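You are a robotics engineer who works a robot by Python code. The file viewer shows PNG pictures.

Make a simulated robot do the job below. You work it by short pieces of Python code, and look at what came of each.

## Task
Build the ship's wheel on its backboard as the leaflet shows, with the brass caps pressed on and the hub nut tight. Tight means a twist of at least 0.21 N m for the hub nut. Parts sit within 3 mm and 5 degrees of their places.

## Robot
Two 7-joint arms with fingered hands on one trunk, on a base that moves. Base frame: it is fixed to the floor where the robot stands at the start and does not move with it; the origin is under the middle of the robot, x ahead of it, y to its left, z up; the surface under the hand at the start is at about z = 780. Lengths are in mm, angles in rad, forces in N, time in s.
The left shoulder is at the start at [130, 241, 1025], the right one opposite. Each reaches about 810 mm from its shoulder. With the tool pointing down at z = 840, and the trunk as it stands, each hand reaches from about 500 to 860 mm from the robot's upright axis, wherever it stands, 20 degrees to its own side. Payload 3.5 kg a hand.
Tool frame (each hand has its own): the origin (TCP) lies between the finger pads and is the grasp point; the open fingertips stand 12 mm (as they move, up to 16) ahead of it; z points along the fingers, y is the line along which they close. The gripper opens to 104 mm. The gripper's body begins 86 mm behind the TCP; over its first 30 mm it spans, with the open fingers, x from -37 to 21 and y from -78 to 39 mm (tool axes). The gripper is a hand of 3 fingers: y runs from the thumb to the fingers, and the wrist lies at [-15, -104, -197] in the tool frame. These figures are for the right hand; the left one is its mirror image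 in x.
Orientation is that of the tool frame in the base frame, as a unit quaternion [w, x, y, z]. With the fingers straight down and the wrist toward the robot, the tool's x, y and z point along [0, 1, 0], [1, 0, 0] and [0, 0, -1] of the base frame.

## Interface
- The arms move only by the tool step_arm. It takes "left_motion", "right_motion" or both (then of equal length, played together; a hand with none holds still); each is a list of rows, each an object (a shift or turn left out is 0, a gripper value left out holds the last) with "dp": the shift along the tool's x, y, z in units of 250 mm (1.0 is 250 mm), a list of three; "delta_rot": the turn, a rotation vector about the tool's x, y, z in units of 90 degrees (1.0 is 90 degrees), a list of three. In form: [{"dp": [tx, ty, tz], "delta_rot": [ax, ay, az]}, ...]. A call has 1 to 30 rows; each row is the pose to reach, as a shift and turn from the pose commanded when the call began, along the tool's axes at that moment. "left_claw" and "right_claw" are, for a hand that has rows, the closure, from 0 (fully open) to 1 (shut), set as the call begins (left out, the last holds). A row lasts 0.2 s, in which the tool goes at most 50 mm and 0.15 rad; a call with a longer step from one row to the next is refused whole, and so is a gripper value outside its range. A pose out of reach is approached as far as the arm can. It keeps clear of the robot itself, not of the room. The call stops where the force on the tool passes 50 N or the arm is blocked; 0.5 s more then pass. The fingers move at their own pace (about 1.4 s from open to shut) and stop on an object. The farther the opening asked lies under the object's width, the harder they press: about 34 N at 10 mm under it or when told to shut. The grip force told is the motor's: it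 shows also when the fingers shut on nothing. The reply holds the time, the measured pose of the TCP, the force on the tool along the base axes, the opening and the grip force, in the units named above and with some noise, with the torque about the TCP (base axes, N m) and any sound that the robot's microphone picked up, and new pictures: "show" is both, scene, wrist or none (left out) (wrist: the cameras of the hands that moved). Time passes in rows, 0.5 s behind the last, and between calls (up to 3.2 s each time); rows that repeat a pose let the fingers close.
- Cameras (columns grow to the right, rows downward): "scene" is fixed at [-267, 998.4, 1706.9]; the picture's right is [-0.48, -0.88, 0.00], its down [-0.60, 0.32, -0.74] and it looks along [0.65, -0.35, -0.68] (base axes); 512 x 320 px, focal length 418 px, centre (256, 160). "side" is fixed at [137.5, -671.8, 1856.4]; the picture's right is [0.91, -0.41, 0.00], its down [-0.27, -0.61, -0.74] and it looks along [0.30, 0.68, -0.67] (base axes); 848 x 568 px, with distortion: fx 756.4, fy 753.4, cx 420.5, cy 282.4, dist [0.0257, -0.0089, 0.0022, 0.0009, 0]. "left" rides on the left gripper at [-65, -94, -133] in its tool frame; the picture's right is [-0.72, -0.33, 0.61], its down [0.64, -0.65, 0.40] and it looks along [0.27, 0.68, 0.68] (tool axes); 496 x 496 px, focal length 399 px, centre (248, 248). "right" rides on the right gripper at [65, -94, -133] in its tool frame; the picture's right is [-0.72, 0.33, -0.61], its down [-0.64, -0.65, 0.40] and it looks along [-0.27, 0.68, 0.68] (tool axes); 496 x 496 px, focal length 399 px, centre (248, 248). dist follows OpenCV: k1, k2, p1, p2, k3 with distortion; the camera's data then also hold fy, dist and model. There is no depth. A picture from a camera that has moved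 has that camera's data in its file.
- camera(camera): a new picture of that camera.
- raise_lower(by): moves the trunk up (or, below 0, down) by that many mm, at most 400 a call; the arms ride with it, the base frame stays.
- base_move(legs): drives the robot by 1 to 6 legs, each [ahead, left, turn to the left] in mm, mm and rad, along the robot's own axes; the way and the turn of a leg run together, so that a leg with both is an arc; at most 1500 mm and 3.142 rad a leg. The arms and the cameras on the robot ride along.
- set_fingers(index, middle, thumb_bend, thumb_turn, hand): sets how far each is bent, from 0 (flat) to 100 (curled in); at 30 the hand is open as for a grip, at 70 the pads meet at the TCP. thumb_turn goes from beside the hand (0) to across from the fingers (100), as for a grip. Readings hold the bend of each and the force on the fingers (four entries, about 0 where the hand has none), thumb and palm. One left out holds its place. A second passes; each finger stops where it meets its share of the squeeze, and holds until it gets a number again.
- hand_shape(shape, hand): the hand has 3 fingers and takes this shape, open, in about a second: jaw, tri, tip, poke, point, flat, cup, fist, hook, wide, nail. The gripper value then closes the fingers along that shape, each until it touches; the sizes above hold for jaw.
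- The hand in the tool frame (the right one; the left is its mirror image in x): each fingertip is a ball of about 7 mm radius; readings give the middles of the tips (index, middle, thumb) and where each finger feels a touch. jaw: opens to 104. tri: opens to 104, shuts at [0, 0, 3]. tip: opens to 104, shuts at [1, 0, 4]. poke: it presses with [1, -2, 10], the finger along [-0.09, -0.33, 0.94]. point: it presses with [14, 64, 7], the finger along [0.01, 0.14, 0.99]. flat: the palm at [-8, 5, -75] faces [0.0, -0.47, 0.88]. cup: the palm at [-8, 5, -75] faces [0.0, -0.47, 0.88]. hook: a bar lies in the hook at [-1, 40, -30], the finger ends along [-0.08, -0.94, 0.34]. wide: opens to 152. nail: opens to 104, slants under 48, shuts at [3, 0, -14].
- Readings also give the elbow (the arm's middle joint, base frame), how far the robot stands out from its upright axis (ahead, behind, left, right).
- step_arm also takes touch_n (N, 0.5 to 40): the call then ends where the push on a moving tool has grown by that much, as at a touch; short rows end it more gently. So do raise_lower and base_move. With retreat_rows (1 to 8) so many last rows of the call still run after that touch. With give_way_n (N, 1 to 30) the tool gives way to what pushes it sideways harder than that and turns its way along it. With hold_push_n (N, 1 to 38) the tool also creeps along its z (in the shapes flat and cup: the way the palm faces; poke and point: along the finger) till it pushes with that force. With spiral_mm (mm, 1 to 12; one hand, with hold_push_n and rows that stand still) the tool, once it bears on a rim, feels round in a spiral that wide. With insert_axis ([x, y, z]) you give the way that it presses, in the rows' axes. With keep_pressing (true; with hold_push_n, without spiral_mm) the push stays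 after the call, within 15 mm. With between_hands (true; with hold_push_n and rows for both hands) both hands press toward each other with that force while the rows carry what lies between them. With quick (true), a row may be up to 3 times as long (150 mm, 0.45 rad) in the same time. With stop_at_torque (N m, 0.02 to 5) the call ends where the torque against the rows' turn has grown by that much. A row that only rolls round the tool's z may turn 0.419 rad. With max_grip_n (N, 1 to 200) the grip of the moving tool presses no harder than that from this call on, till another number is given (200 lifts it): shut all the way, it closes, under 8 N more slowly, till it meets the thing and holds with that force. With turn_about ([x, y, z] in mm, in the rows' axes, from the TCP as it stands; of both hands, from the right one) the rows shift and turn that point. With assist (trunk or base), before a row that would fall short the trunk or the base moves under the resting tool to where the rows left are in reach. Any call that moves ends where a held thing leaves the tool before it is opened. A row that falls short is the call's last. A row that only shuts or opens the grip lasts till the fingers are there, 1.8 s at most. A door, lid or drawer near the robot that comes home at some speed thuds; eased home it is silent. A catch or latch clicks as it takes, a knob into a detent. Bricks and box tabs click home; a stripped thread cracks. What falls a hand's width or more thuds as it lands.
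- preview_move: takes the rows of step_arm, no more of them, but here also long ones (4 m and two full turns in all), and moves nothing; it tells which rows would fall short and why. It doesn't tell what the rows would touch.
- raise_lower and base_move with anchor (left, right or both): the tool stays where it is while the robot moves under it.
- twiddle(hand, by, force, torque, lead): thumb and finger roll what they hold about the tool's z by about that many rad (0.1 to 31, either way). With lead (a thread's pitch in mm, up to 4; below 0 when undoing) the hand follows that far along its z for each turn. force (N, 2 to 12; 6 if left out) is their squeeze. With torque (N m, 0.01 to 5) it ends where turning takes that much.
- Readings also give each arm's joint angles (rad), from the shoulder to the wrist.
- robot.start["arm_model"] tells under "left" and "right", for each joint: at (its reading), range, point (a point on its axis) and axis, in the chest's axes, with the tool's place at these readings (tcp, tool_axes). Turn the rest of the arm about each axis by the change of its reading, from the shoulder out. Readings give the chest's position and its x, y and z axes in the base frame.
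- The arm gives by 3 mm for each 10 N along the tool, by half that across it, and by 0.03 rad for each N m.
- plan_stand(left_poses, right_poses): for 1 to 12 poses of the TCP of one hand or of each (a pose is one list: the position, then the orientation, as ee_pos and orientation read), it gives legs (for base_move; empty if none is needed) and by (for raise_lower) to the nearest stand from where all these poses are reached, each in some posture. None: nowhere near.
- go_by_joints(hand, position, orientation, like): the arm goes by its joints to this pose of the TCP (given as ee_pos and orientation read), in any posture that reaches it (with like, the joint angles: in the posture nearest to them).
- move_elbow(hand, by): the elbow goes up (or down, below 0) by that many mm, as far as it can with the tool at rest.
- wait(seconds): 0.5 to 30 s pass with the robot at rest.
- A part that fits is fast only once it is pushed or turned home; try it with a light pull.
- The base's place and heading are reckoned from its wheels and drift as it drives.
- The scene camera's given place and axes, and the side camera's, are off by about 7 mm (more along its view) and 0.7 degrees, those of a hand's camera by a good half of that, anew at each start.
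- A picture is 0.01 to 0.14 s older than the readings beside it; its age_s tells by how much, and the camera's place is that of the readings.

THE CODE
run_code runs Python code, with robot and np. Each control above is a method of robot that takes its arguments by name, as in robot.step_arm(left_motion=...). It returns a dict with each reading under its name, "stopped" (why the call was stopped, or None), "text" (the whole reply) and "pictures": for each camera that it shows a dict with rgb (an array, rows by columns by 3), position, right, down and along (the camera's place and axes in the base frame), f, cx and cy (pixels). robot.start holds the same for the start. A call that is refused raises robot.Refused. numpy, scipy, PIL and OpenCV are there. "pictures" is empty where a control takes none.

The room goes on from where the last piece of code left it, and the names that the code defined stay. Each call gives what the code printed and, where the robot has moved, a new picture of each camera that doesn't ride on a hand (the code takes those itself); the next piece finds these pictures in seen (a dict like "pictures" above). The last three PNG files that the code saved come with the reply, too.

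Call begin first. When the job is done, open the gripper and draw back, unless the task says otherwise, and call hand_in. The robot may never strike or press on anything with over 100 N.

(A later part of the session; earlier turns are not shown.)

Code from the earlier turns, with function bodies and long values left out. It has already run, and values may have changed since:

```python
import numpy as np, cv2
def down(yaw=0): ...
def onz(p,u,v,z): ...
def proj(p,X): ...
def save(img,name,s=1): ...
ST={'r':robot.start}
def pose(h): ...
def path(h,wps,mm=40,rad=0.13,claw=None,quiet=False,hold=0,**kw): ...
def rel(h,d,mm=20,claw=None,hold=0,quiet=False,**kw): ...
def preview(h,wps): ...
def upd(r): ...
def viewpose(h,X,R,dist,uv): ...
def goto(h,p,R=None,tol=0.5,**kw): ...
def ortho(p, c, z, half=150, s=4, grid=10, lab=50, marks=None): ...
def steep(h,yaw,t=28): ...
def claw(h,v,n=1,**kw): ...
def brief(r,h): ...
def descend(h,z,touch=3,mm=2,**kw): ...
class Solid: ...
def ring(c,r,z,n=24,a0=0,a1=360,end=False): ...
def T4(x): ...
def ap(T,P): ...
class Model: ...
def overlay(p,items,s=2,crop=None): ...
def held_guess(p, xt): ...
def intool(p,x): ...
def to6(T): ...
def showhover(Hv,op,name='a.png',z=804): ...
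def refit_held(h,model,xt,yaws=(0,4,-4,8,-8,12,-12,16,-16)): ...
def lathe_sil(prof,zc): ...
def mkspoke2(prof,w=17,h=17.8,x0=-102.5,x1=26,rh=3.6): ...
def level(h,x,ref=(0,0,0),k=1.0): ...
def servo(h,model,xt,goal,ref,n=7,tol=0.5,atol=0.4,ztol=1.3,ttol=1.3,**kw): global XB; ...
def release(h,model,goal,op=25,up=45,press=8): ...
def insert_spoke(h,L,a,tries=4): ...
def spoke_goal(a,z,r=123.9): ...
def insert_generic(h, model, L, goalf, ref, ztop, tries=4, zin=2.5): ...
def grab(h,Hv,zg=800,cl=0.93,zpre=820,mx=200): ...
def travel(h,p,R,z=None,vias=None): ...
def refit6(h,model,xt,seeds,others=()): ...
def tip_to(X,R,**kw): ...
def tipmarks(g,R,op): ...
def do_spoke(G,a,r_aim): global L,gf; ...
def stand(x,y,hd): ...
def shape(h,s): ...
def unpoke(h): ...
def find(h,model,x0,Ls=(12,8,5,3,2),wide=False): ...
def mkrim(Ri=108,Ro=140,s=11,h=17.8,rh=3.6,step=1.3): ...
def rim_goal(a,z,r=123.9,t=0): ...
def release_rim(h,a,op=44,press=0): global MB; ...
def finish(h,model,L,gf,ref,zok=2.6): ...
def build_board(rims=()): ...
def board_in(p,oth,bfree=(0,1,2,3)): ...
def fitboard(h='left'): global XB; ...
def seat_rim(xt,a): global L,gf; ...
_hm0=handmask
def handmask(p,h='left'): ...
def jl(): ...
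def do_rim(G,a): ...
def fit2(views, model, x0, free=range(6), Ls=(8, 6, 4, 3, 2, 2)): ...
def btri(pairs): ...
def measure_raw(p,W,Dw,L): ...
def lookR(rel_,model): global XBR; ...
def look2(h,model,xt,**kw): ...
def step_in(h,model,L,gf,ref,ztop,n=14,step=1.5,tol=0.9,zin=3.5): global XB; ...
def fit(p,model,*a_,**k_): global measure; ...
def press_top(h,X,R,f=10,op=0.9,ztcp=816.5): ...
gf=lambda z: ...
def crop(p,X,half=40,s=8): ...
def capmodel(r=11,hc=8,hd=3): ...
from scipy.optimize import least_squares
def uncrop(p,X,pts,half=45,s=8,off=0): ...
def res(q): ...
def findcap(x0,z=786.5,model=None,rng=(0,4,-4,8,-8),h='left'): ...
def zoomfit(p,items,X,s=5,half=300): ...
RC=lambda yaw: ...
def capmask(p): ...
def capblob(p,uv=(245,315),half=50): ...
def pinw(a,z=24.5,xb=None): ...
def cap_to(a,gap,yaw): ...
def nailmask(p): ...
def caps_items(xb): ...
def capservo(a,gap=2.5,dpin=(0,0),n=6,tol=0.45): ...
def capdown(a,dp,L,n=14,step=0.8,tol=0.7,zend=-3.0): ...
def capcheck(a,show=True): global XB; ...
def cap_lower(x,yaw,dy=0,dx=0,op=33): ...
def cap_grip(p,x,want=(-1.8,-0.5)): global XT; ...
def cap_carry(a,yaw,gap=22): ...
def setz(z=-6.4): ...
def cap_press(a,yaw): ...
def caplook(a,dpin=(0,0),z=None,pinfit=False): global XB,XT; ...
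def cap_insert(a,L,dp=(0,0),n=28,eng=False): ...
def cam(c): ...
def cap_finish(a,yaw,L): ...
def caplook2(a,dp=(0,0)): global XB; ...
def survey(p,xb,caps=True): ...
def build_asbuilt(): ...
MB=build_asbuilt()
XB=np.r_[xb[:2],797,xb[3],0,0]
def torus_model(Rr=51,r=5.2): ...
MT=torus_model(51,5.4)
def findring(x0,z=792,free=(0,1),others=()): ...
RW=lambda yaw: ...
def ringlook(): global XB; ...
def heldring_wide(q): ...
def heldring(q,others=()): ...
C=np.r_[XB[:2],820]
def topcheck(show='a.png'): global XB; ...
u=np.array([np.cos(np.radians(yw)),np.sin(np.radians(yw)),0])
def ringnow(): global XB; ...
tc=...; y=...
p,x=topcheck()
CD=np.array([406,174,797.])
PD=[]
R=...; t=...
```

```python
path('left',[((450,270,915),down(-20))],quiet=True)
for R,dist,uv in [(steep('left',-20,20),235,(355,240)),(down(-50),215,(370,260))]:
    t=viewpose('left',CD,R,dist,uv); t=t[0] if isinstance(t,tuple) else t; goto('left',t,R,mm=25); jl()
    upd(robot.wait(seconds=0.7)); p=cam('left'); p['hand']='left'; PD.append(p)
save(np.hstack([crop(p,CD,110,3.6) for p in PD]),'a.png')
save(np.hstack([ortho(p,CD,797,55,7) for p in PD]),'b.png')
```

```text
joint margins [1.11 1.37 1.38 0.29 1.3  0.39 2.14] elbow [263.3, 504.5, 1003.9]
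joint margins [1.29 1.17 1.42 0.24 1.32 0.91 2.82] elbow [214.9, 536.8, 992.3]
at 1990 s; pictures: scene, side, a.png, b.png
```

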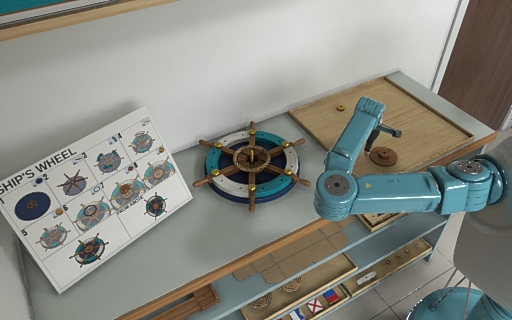

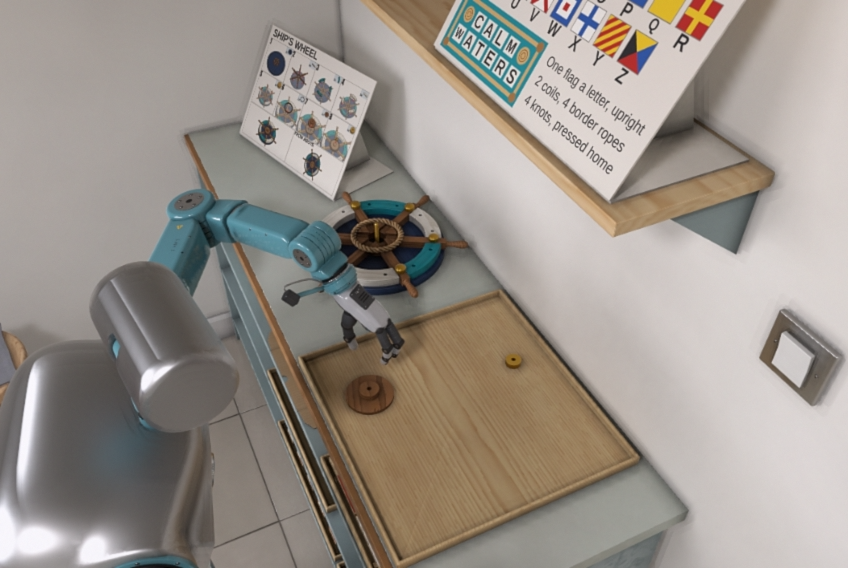

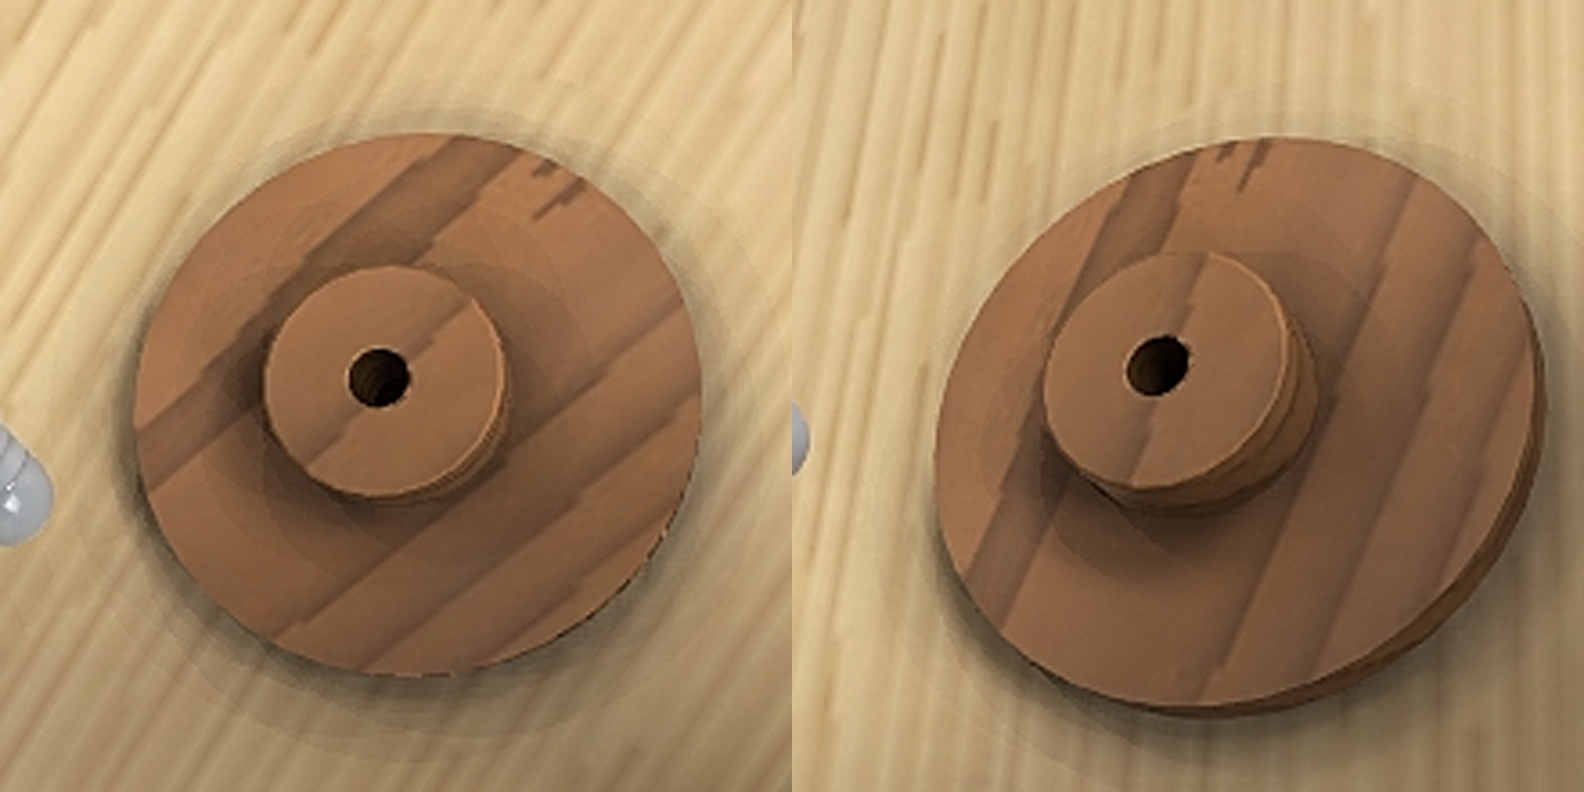

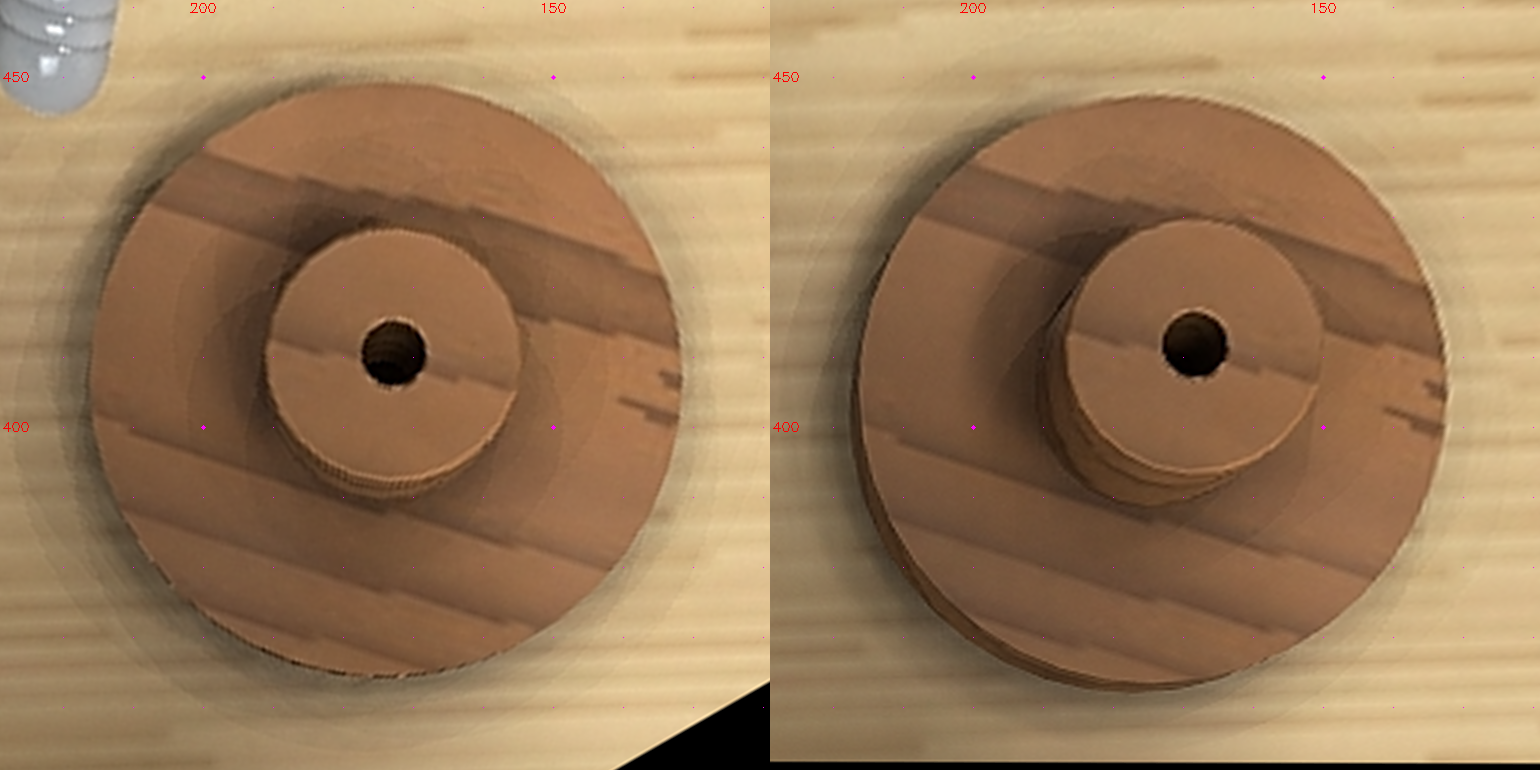

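```python
U=lambda k,pts: uncrop(PD[k],CD,pts,half=110,s=3.6,off=792*k)
obs=[(0,'dt',[(420,133),(560,165),(665,260),(702,400),(665,530),(560,635),(420,676),(270,640),(165,540),(134,410),(175,265),(285,168)]),
(0,'bt',[(395,266),(470,300),(503,375),(470,455),(380,497),(300,468),(265,385),(300,300)]),(0,'h',[(380,348),(410,376),(379,407),(348,378)]),(0,'bb',[(510,420),(460,487),(400,505)]),
(1,'dt',[(1280,137),(1430,180),(1520,290),(1535,400),(1480,560),(1350,665),(1190,706),(1040,670),(955,565),(935,450),(985,295),(1120,178)]),(1,'db',[(1546,400),(1500,560),(1370,675),(1190,719)]),
(1,'bt',[(1195,252),(1265,290),(1286,355),(1240,445),(1140,488),(1070,460),(1044,390),(1090,295)]),(1,'bb',[(1318,385),(1275,475),(1175,515)]),(1,'h',[(1163,336),(1190,362),(1155,395),(1127,370)])]
def res(q):
    Rd,Rb,Rh,h1,h2=q[4:]; out=[]
    for k,n,pts in obs:
        r_,z={'dt':(Rd,h1),'db':(Rd,0),'bt':(Rb,h2),'bb':(Rb,h1),'h':(Rh,h2)}[n]
        X=np.array([onz(PD[k],u,v,786.5+z) for u,v in U(k,pts)]); out+=list(np.hypot(*(X[:,:2]-q[2*k:2*k+2]).T)-r_)
    return out
s=least_squares(res,[407,174,407,174,43,17,4.5,6,20]); print(s.x,np.std(s.fun))
def discmodel(Rd,Rb,Rh,h1,h2):
    s1=Solid(np.vstack([ring((0,0),Rd,0,64),ring((0,0),Rd,h1,64)])); s2=Solid(np.vstack([ring((0,0),Rb,h1+0.02,40),ring((0,0),Rb,h2,40)]))
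    m=Model([s1,s2],[ring((0,0),Rh,h2+0.05,24,end=True)],step=1.2); m.lin=False; return m
MD=discmodel(*s.x[4:]); ims=[]
for k,p in enumerate(PD):
    x,i=fit(p,MD,np.r_[s.x[2*k:2*k+2],786.5,0,0,0],free=(0,1),Ls=(4,3,2)); print(x,i); ims.append(zoomfit(p,[(MD,x)],CD,s=3.5,half=380))
save(np.hstack(ims),'a.png')
```

```text
[408.14 173.58 407.56 172.34  43.28  17.33   4.49   6.15  18.46] 0.27049823795444067
[408.15 173.55 786.5    0.     0.     0.  ] {'n': 486, 'good': 0.91, 'rms': 0.36}
[407.62 172.31 786.5    0.     0.     0.  ] {'n': 522, 'good': 0.93, 'rms': 0.44}
at 1990 s; pictures: a.png
```

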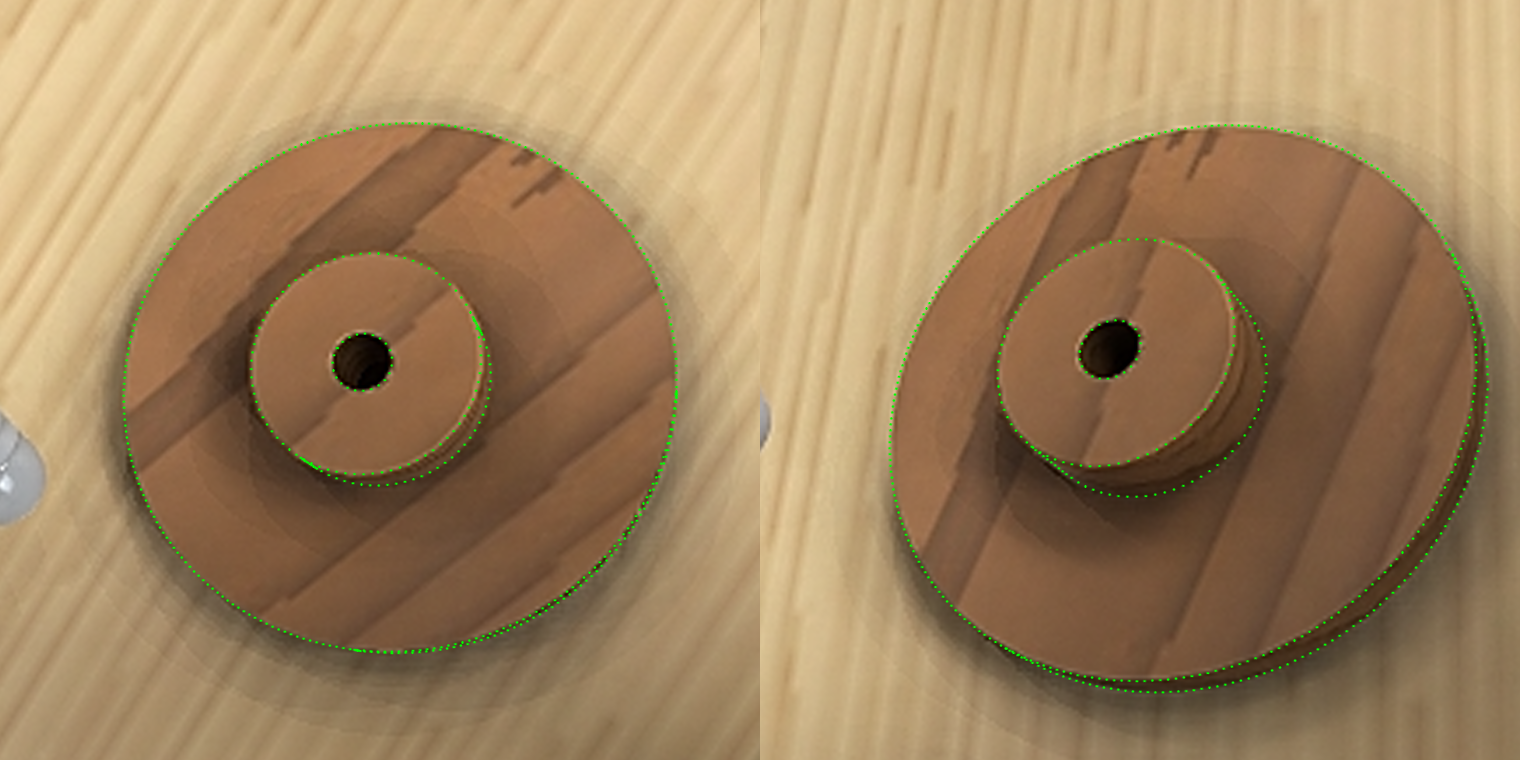

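```python
USEHZ=False
claw('left',1-48/104,3)
R=down(-20); c=np.r_[408,173,0]-R@[2,0.5,0]
goto('left',(c[0],c[1],845),R,mm=15); jl(); goto('left',(c[0],c[1],826),R,mm=8)
p,x,i1=findcap((408,173),model=MD,rng=(0,3,-3)); print(x,i1,to6(intool(p,x))[:3]); c=x[:3]-R@[2,0.5,0]
goto('left',(c[0],c[1],810),R,mm=4,touch_n=3)
r=descend('left',801,touch=2.5,mm=1.0); print(r.get('left_touch'))
rel('left',(0,0,0.8),mm=2,quiet=True)
r=claw('left',1-24/104,5,max_grip_n=200); brief(r,'left'); print(r['left_finger forces'],r['left_fingertips'],r.get('left_touch'))
p,x,i1=findcap(x,model=MD,rng=(0,2,-2)); XT=intool(p,x); print(x,i1,to6(XT)[:3])
r=rel('left',(0,0,8),mm=2)
for k in range(3):
    r=upd(robot.wait(seconds=0.5 if k==0 else 4)); q=cam('left'); q['hand']='left'
    y,i=fit(q,MD,held_guess(q,XT),free=(0,1,2,4,5),Ls=(6,4,3,2)); print(y,i,to6(intool(q,y))[:3],r['left_opening'],r['left_finger forces'])
save(overlay(q,[(MD,y)],2),'a.png')
```

```text
joint margins [1.19 1.44 1.35 0.01 1.74 0.51 1.83] elbow [280.8, 494.2, 986.0]
[406.63 172.15 786.5    0.     0.     0.  ] {'n': 455, 'good': 0.87, 'rms': 0.44} [ 0.54 -1.49 39.89]
[l] t=2001 p=[408.2 170.7 804.8] yaw=-20.5 z=[-0.003, 0.005] F=[0.1, -0.4, 1.1] T=[-0.02, 0.0, 0.02] op=47.4 g=0.0 elb_z=974 STOP:stopped in row 23 (left hand): the force on the tool changed by as much as was asked; the commanded pose now l 
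[[-10.0, 33.2, 12.6], None, None]
[l] t=2004 p=[410.1 170.7 806.5] yaw=-20.5 z=[-0.005, 0.007] F=[-0.7, -0.4, 0.5] T=[0.0, -0.06, -0.01] op=27.8 g=13.5 elb_z=971  
[4.9, 3.7, 0.0, 0.0, 8.1, 0.0] [[-5.4, 19.9, 4.1], [10.7, 22.5, 3.3], [-0.3, -20.3, 3.7]] [[-3.9, 15.8, 4.3], [10.1, 16.6, 3.7], [1.8, -14.3, 2.8]]
[410.82 174.2  786.5    0.     0.     0.  ] {'n': 356, 'good': 0.77, 'rms': 0.47} [ 3.89  1.11 20.06]
[l] t=2006 p=[409.3 169.9 814.1] yaw=-20.5 z=[-0.005, 0.007] F=[-0.3, 1.1, -0.9] T=[-0.01, -0.01, -0.01] op=27.6 g=13.2 elb_z=976  
[409.37 171.97 792.91  -0.15   0.27   0.19] {'n': 358, 'good': 0.68, 'rms': 0.4} [ 4.26  1.35 21.46] 26.4 [5.3, 4.7, 0.0, 0.0, 9.3, 0.1]
[409.31 172.06 793.12  -0.14  -0.25  -0.28] {'n': 357, 'good': 0.68, 'rms': 0.41} [ 4.32  1.28 21.24] 27.2 [5.8, 6.4, 0.0, 0.0, 11.3, 0.1]
[409.17 172.27 793.16  -0.14  -0.19  -0.37] {'n': 359, 'good': 0.69, 'rms': 0.39} [ 4.37  1.12 21.2 ] 27.6 [5.4, 6.1, 0.0, 0.0, 10.6, 0.1]
at 2014 s; pictures: scene, side, a.png
```

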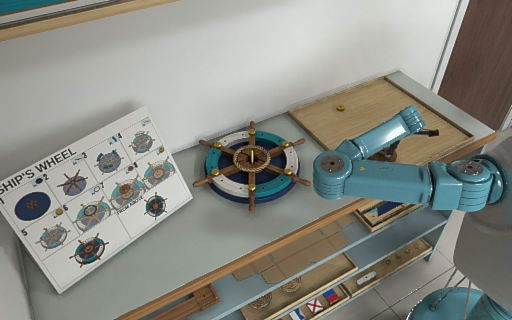

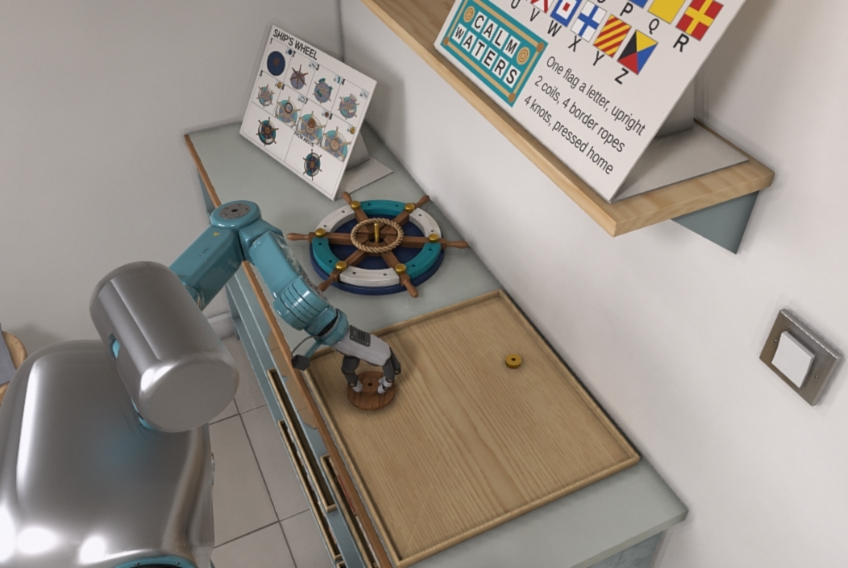

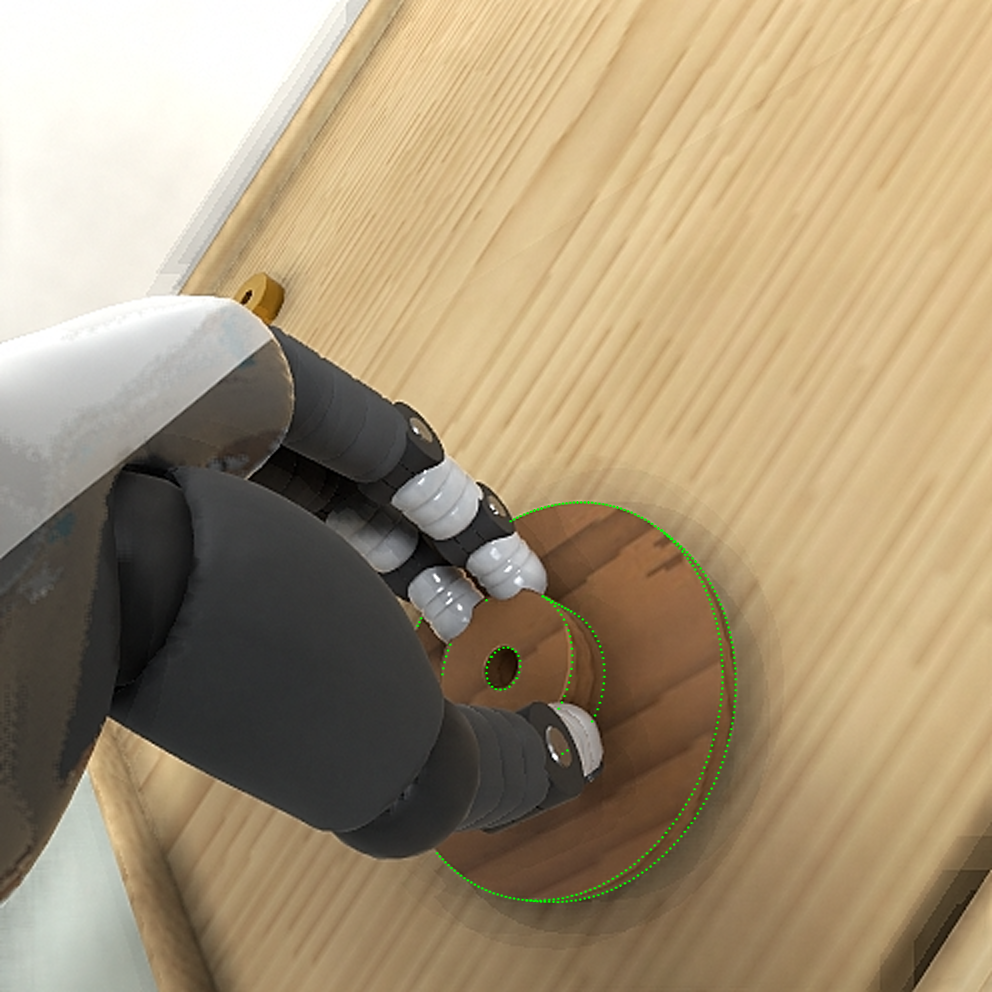

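```python
r=descend('left',803,touch=2.5,mm=1.0)
r=claw('left',1-42/104,4)
r=descend('left',799,touch=2.5,mm=1.0); print(r.get('left_touch'))
r=claw('left',1-25/104,6,max_grip_n=200,hold_push_n=3.5); brief(r,'left'); print(r['left_finger forces'],r['left_fingertips'],r.get('left_touch'))
p,x,i1=findcap(x,model=MD,rng=(0,2,-2)); XT=intool(p,x); print(x,i1,to6(XT)[:3])
r=rel('left',(0,0,10),mm=2)
for k in range(3):
    r=upd(robot.wait(seconds=0.5 if k==0 else 4)); q=cam('left'); q['hand']='left'
    y,i=fit(q,MD,held_guess(q,XT),free=(0,1,2,4,5),Ls=(6,4,3,2)); print(y,i,to6(intool(q,y))[:3],r['left_opening'],r['left_finger forces'],r.get('left_touch'))
save(overlay(q,[(MD,y)],2),'a.png')
```

```text
[l] t=2017 p=[409.9 171.8 805.1] yaw=-20.5 z=[-0.005, 0.007] F=[0.5, -0.4, 1.4] T=[0.03, 0.0, 0.01] op=27.6 g=11.9 elb_z=975 STOP:stopped in row 11 (left hand): the force on the tool changed by as much as was asked; the commanded pose now l 
[l] t=2020 p=[408.6 171.7 805.5] yaw=-20.5 z=[-0.003, 0.005] F=[0.0, 0.1, -0.4] T=[-0.01, 0.01, -0.02] op=42.3 g=0.1 elb_z=974 STOP:stopped in row 4 (left hand): the force on the tool changed by as much as was asked; the commanded pose now li 
[[-8.9, 29.0, 11.8], None, None]
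[l] t=2023 p=[409.  171.1 806.1] yaw=-20.6 z=[-0.001, 0.009] F=[-0.4, 0.2, 2.6] T=[-0.01, -0.01, 0.03] op=26.5 g=5.2 elb_z=970  
[2.9, 5.9, 0.1, 0.0, 6.8, 0.0] [[-6.4, 18.6, 3.4], [10.8, 21.3, 3.9], [0.1, -19.5, 3.4]] [[-4.1, 15.1, 4.3], [9.1, 17.3, 6.8], [1.3, -15.7, 4.4]]
[409.7 174.6 786.5   0.    0.    0. ] {'n': 347, 'good': 0.68, 'rms': 0.49} [ 4.46 -0.43 17.85]
[l] t=2025 p=[407.9 170.7 813.5] yaw=-20.5 z=[-0.005, 0.007] F=[-0.5, -0.3, 0.3] T=[0.02, 0.01, -0.01] op=27.1 g=6.1 elb_z=975  
[409.91 174.63 793.34  -0.06  -0.92  -0.88] {'n': 353, 'good': 0.7, 'rms': 0.37} [ 4.74  0.73 20.27] 26.3 [1.7, 3.4, 0.0, 0.1, 4.5, 0.0] [[-3.5, 14.6, 3.3], [9.7, 15.8, 4.6], [0.8, -15.4, 3.1]]
[409.84 174.7  793.02  -0.06   0.12   0.7 ] {'n': 357, 'good': 0.68, 'rms': 0.4} [ 4.69  0.7  20.48] 26.7 [1.0, 2.9, 0.0, 0.0, 3.2, 0.1] [[-2.8, 14.6, 4.7], [9.1, 16.9, 4.1], [1.3, -16.2, 3.4]]
[409.9  174.32 793.36  -0.06  -0.05  -1.04] {'n': 351, 'good': 0.66, 'rms': 0.39} [ 4.35  0.9  20.13] 27.9 [2.5, 4.3, 0.1, 0.0, 6.4, 0.1] [[-3.7, 15.7, 3.8], [9.4, 16.1, 4.6], [0.9, -15.7, 2.5]]
at 2033 s; pictures: scene, side, a.png
```

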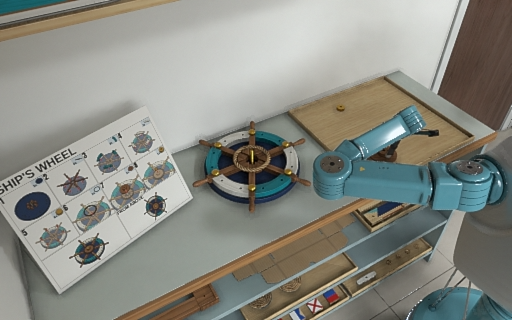

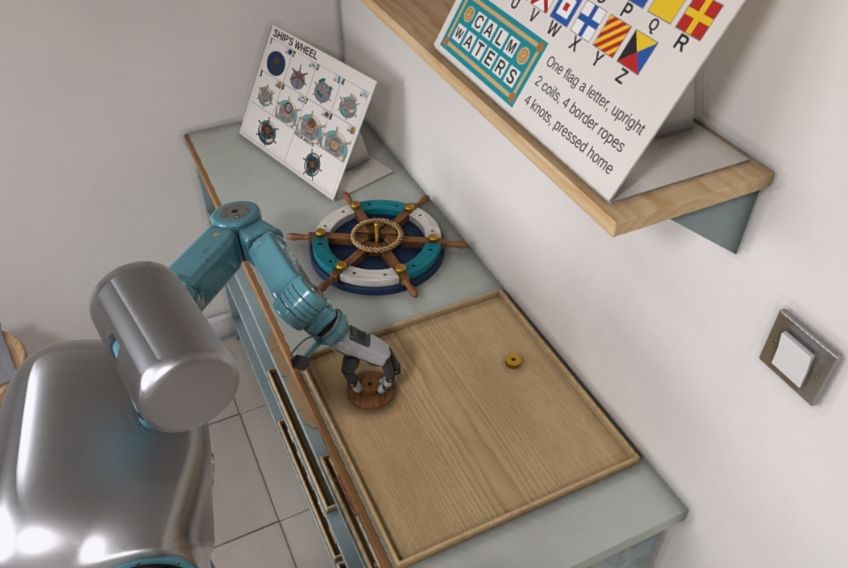

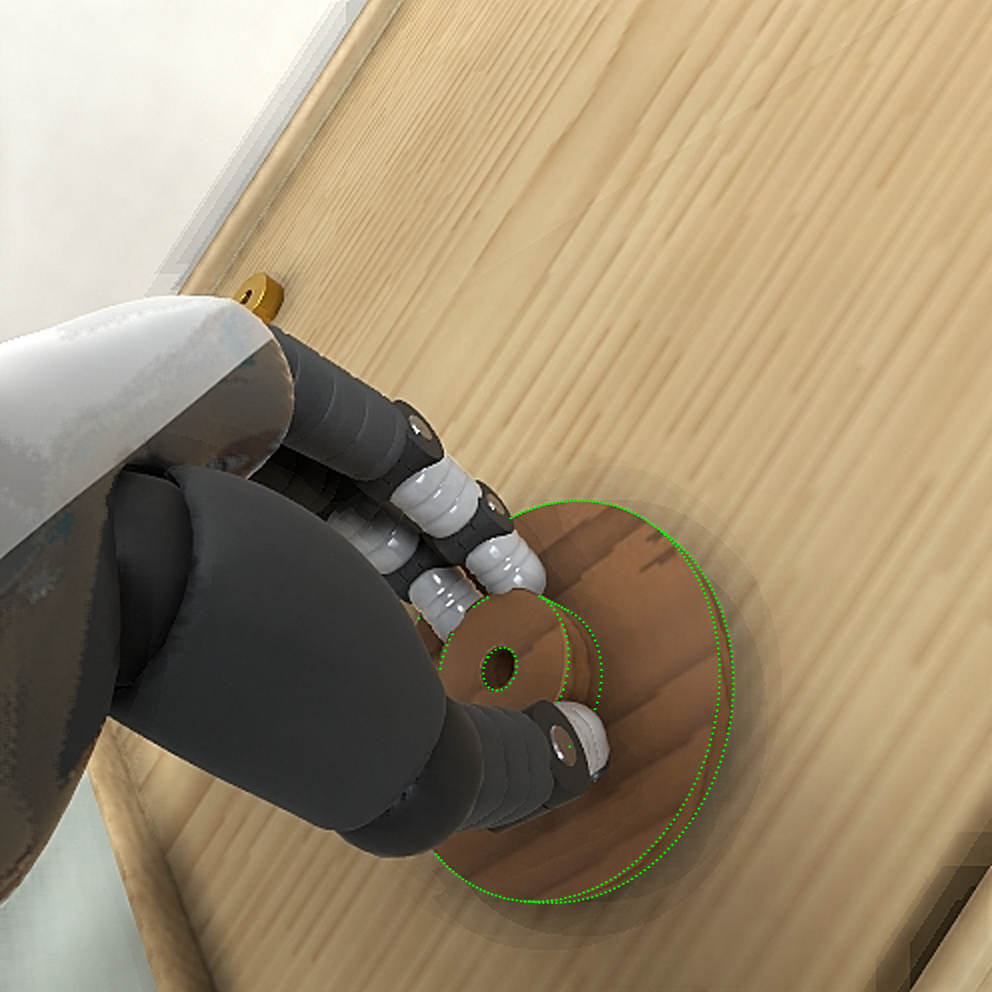

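```python
r=claw('left',1-21/104,4,max_grip_n=200)
for k in range(2):
    r=upd(robot.wait(seconds=3)); q=cam('left'); q['hand']='left'
    y,i=fit(q,MD,held_guess(q,XT),free=(0,1,2,4,5),Ls=(6,4,3,2)); print(y,i,to6(intool(q,y))[:3],r['left_opening'],r['left_finger forces'],r.get('left_touch'))
assert to6(intool(q,y))[2]<22 and r['left_finger forces'][4]>5
XT=intool(q,y); rel('left',(0,0,30),mm=6,quiet=True)
yw=20; R=down(yw); t=np.r_[XB[:2],XB[2]+55.5+14]-R@XT[:3,3]
travel('left',t,R,z=905); brief(ST['r'],'left'); jl()
def disclook(zfix=None):
    global XB,XT
    upd(robot.wait(seconds=0.5)); p=cam('left'); p['hand']='left'
    x0=held_guess(p,XT); x,i1=fit(p,MD,x0,free=(0,1,4,5),Ls=(5,3,2,2)); xf,if_=fit(p,MD,x,free=(0,1,2,4,5),Ls=(3,2,2))
    m=_hm0(p,'left').astype(np.uint8)
    cv2.fillPoly(m,[cv2.convexHull(proj(p,ap(T4(x),np.vstack([ring((0,0),45,0,48),ring((0,0),45,7,48)]))).round().astype(np.int32))],1)
    cv2.polylines(m,[proj(p,ring(XB[:2],51,XB[2]+23.5,48)).round().astype(np.int32)],True,1,34)
    p2=dict(p); p2['mask']=m>0; xb,i2=board_in(p2,caps_items(XB))
    if i2['good']>0.6: XB=xb.copy()
    if i1['good']>0.6: XT=intool(p,x)
    L=dict(p=p,x=x,xb=xb,i1=i1,i2=i2,d=xb[:2]-x[:2],gap=x[2]-xb[2]-55.5,ax=T4(x)[:2,2])
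    print('  d',L['d'],'gap %.1f'%L['gap'],'free dz %.1f'%(xf[2]-x[2]),'axis',L['ax'].round(3),i1['good'],i2['good'],'F',ST['r']['left_mean force'],'tcpz %.1f'%pose('left')[0][2],ST['r']['left_finger forces'][4])
    return L
L=disclook(); print(XT[:3,3],XB)
save(overlay(L['p'],[(MD,L['x']),(MB,L['xb'])],2),'a.png')
```

```text
[410.08 175.25 793.47  -0.06  -0.63   0.37] {'n': 352, 'good': 0.7, 'rms': 0.4} [ 5.29  0.73 20.02] 26.5 [5.5, 6.7, 0.0, 0.0, 11.2, 0.0] [[-4.1, 14.9, 3.8], [9.7, 16.1, 4.0], [1.2, -15.8, 3.1]]
[410.07 175.26 793.49  -0.06  -0.65   0.39] {'n': 351, 'good': 0.71, 'rms': 0.42} [ 5.29  0.72 20.  ] 26.5 [5.6, 6.6, 0.1, 0.0, 11.2, 0.0] [[-4.6, 14.0, 3.3], [10.1, 15.7, 4.2], [0.6, -15.4, 3.9]]
[l] t=2049 p=[574.  556.3 885.8] yaw=19.8 z=[-0.001, -0.004] F=[-0.6, 0.7, -0.3] T=[0.0, 0.0, 0.0] op=25.8 g=11.2 elb_z=1002  
joint margins [1.31 1.15 1.57 1.11 1.67 0.71 2.53] elbow [206.8, 544.3, 1001.6]
  d [ 1.33 -0.09] gap 14.4 free dz 0.5 axis [ 0.02 -0.01] 0.8 0.86 F [-0.19, -0.16, -0.05] tcpz 885.9 10.7
[ 5.27  0.92 20.  ] [575.63 560.58 797.11   1.93   0.     0.  ]
at 2049 s; pictures: scene, side, a.png
```

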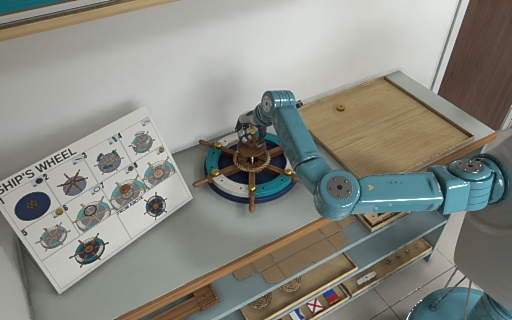

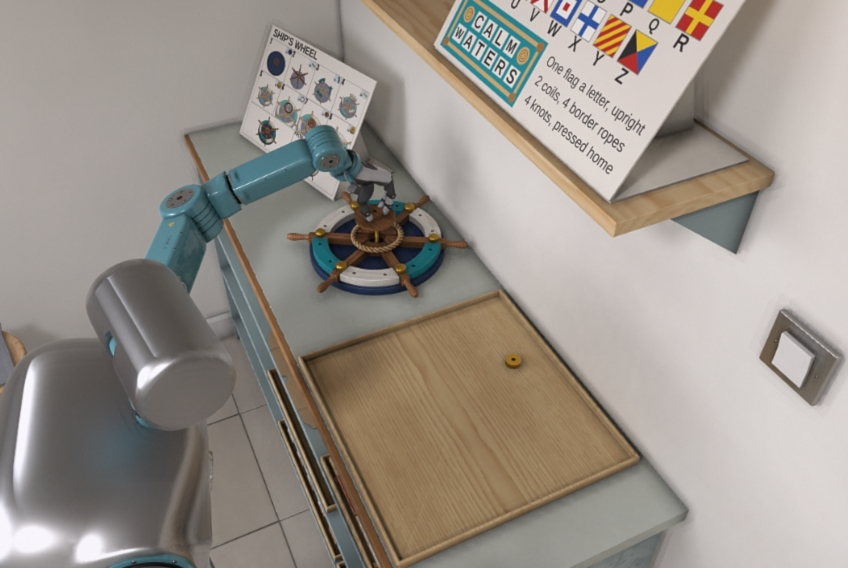

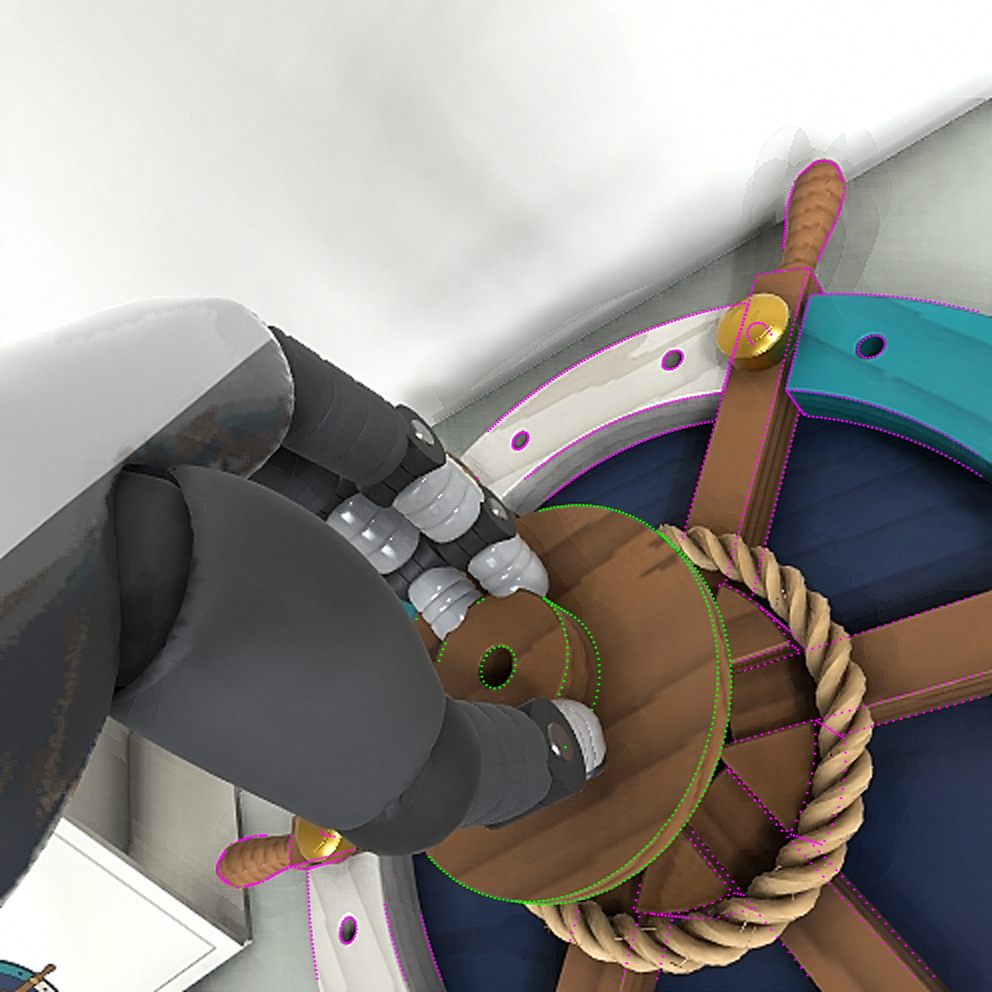

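```python
rel('left',np.r_[L['d'],6-L['gap']],mm=3,hold=1,quiet=True); L=disclook()
for k in range(22):
    e=np.hypot(*L['d']); F=np.array(ST['r']['left_mean force']); fl=np.hypot(*F[:2])
    if F[2]>0.9 or fl>1.2 or L['gap']<-3.5 or L['i1']['good']<0.55: break
    dz=-1.2 if L['gap']>3.5 else (-0.9 if (e<0.7 or L['gap']>2.2) else 0)
    rel('left',np.r_[np.clip(L['d']*0.45,-1,1),dz],mm=3,hold=1,quiet=True); L=disclook()
save(overlay(L['p'],[(MD,L['x']),(MB,L['xb'])],2),'a.png')
```

```text
d [-0.42 -0.45] gap 5.8 free dz 0.3 axis [ 0.01 -0.02] 0.79 0.89 F [-0.12, 0.16, -0.38] tcpz 879.0 10.8
  d [-0.59 -0.57] gap 4.3 free dz 0.3 axis [ 0.01 -0.02] 0.79 0.87 F [-0.11, -0.29, -0.33] tcpz 877.5 10.7
  d [-0.52 -0.55] gap 3.1 free dz 0.4 axis [ 0.01 -0.02] 0.79 0.88 F [0.21, -0.35, -0.81] tcpz 875.8 10.7
  d [0.03 0.17] gap 2.9 free dz 0.4 axis [ 0.01 -0.02] 0.79 0.88 F [0.02, -0.03, -0.31] tcpz 875.7 10.7
  d [ 0.92 -0.39] gap 1.7 free dz 0.4 axis [ 0.01 -0.02] 0.79 0.87 F [-0.1, 0.16, -0.24] tcpz 874.4 10.7
  d [ 1.2  -0.37] gap 1.7 free dz 0.5 axis [-0.   -0.02] 0.79 0.88 F [-0.4, -0.15, -0.51] tcpz 874.4 9.4
  d [ 0.56 -1.02] gap 2.6 free dz 0.5 axis [-0.   -0.01] 0.77 0.88 F [-0.13, 0.03, -0.12] tcpz 874.7 9.8
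  d [-0.37 -0.4 ] gap 1.5 free dz 0.3 axis [-0.   -0.01] 0.8 0.88 F [-0.08, 0.1, -0.55] tcpz 873.6 10.2
  d [-0.19 -0.13] gap 0.3 free dz 0.4 axis [-0.01 -0.01] 0.74 0.87 F [-0.23, -0.54, -0.26] tcpz 872.8 11.2
  d [-0.2  -0.18] gap -0.8 free dz 0.5 axis [-0.   -0.01] 0.78 0.89 F [-0.5, -0.71, -0.33] tcpz 871.1 10.9
  d [-0.49  0.14] gap -1.2 free dz 0.4 axis [-0.01 -0.01] 0.72 0.89 F [-0.49, -0.39, -0.45] tcpz 871.8 11.0
  d [-0.33  0.01] gap -2.4 free dz 0.4 axis [-0.01 -0.01] 0.74 0.88 F [-0.37, -0.35, 0.13] tcpz 870.8 11.0
  d [ 0.28 -0.4 ] gap -3.4 free dz 0.5 axis [-0.01 -0.01] 0.71 0.89 F [0.28, -0.28, -0.06] tcpz 868.8 11.5
  d [-0.04 -0.39] gap -3.6 free dz 0.4 axis [-0.01 -0.01] 0.75 0.88 F [0.12, 0.1, -0.16] tcpz 868.6 11.6
at 2065 s; pictures: scene, side, a.png
```

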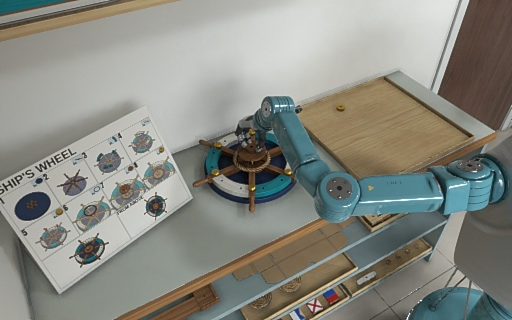

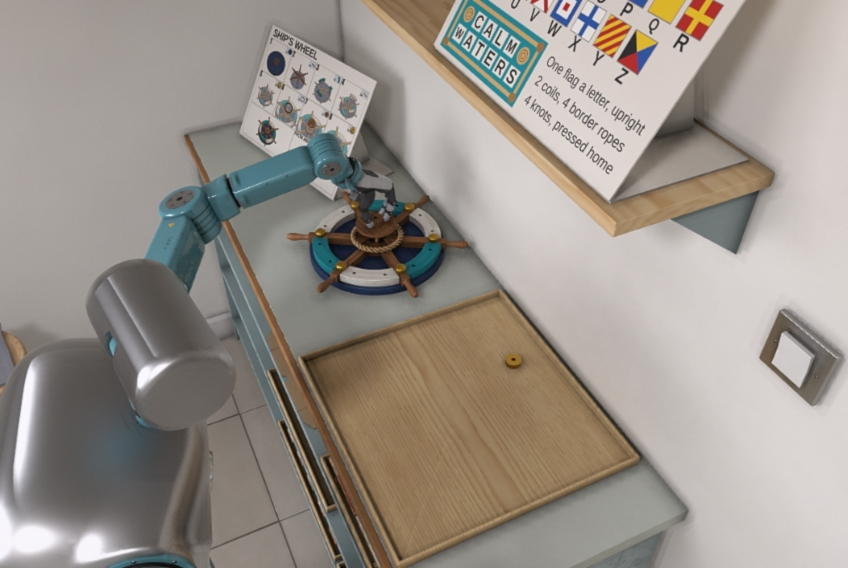

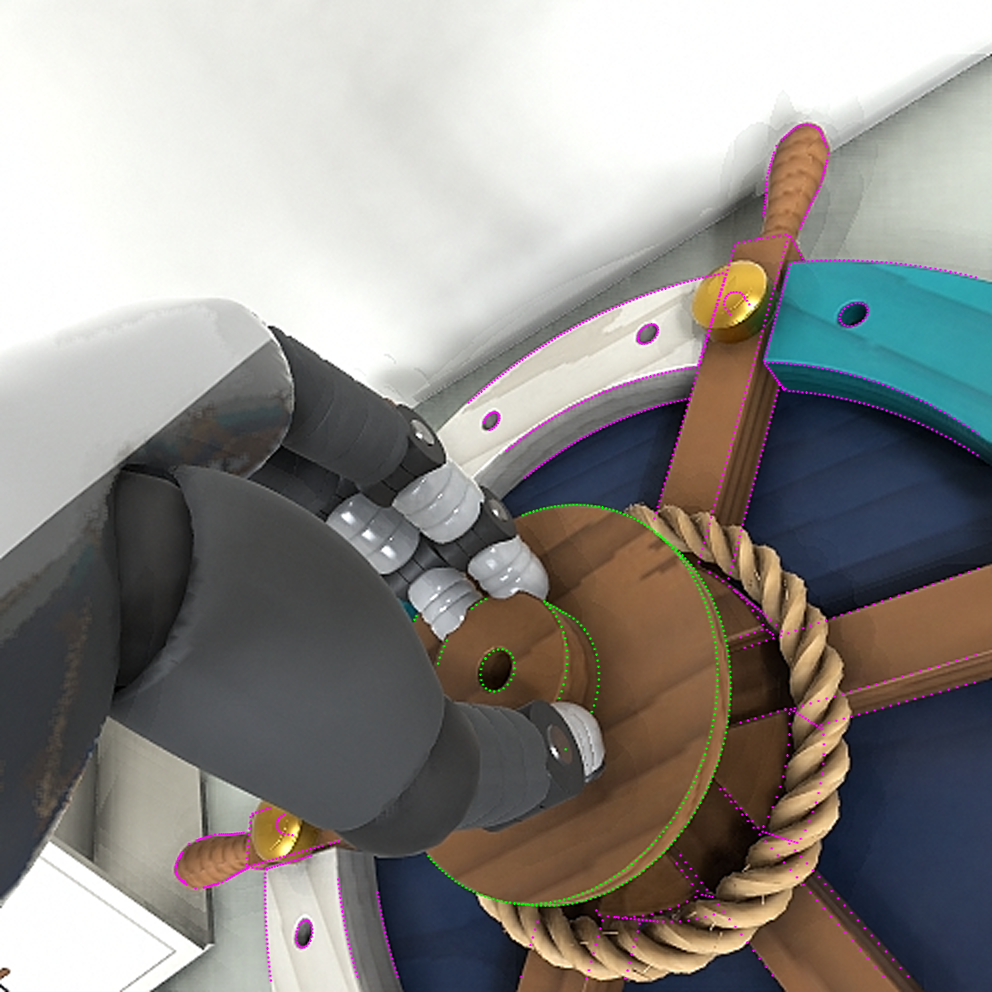

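```python
for k in range(18):
    F=np.array(ST['r']['left_mean force'])
    if F[2]>1.5 or L['gap']<-35 or L['i1']['good']<0.5: break
    dz=-3 if L['gap']>-26 else -1.3
    rel('left',np.r_[np.clip(F[:2]*0.35+L['d']*0.25,-0.7,0.7),dz],mm=3,hold=1,quiet=True); L=disclook()
save(overlay(L['p'],[(MD,L['x']),(MB,L['xb'])],2),'a.png')
```

```text
d [-0.05 -0.3 ] gap -7.6 free dz 0.4 axis [-0.01 -0.01] 0.71 0.88 F [-0.51, -0.33, -0.75] tcpz 865.9 11.6
  d [-0.24 -0.15] gap -9.2 free dz 0.5 axis [-0.01 -0.01] 0.75 0.88 F [-0.18, 0.34, -0.38] tcpz 862.3 11.0
  d [-0.22 -0.18] gap -13.4 free dz 0.6 axis [-0.01 -0.01] 0.74 0.88 F [-0.42, 0.1, -0.36] tcpz 857.3 11.0
  d [ 0.1  -0.34] gap -16.9 free dz 0.4 axis [-0.01 -0.01] 0.74 0.88 F [0.07, -0.04, -0.46] tcpz 856.0 11.1
  d [ 0.08 -0.34] gap -19.7 free dz 0.1 axis [-0.01 -0.01] 0.72 0.87 F [-0.18, 0.12, -0.48] tcpz 852.9 10.9
  d [0.47 0.42] gap -22.3 free dz 0.1 axis [-0.01 -0.01] 0.69 0.87 F [0.11, 0.16, -0.94] tcpz 849.8 10.9
  d [0.28 0.5 ] gap -25.6 free dz 0.2 axis [-0.01 -0.01] 0.72 0.87 F [0.53, -0.21, -0.32] tcpz 846.8 10.9
  d [0.19 0.4 ] gap -27.1 free dz 0.0 axis [-0.01 -0.01] 0.74 0.86 F [-0.16, 0.36, -0.09] tcpz 844.4 11.0
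  d [0.15 0.53] gap -29.2 free dz 0.2 axis [-0.01 -0.  ] 0.77 0.87 F [-0.14, 0.09, -0.31] tcpz 844.5 11.0
  d [-0.19 -0.14] gap -30.3 free dz 0.2 axis [-0.  0.] 0.81 0.86 F [-0.98, -0.44, -0.02] tcpz 841.7 11.5
  d [-0.08 -0.21] gap -31.2 free dz 0.1 axis [0.   0.01] 0.81 0.87 F [-0.04, -0.05, 0.29] tcpz 841.2 11.6
  d [0.85 0.18] gap -31.3 free dz 0.4 axis [0.   0.01] 0.85 0.86 F [-0.85, -0.22, 2.28] tcpz 840.7 16.0
at 2079 s; pictures: scene, side, a.png
```

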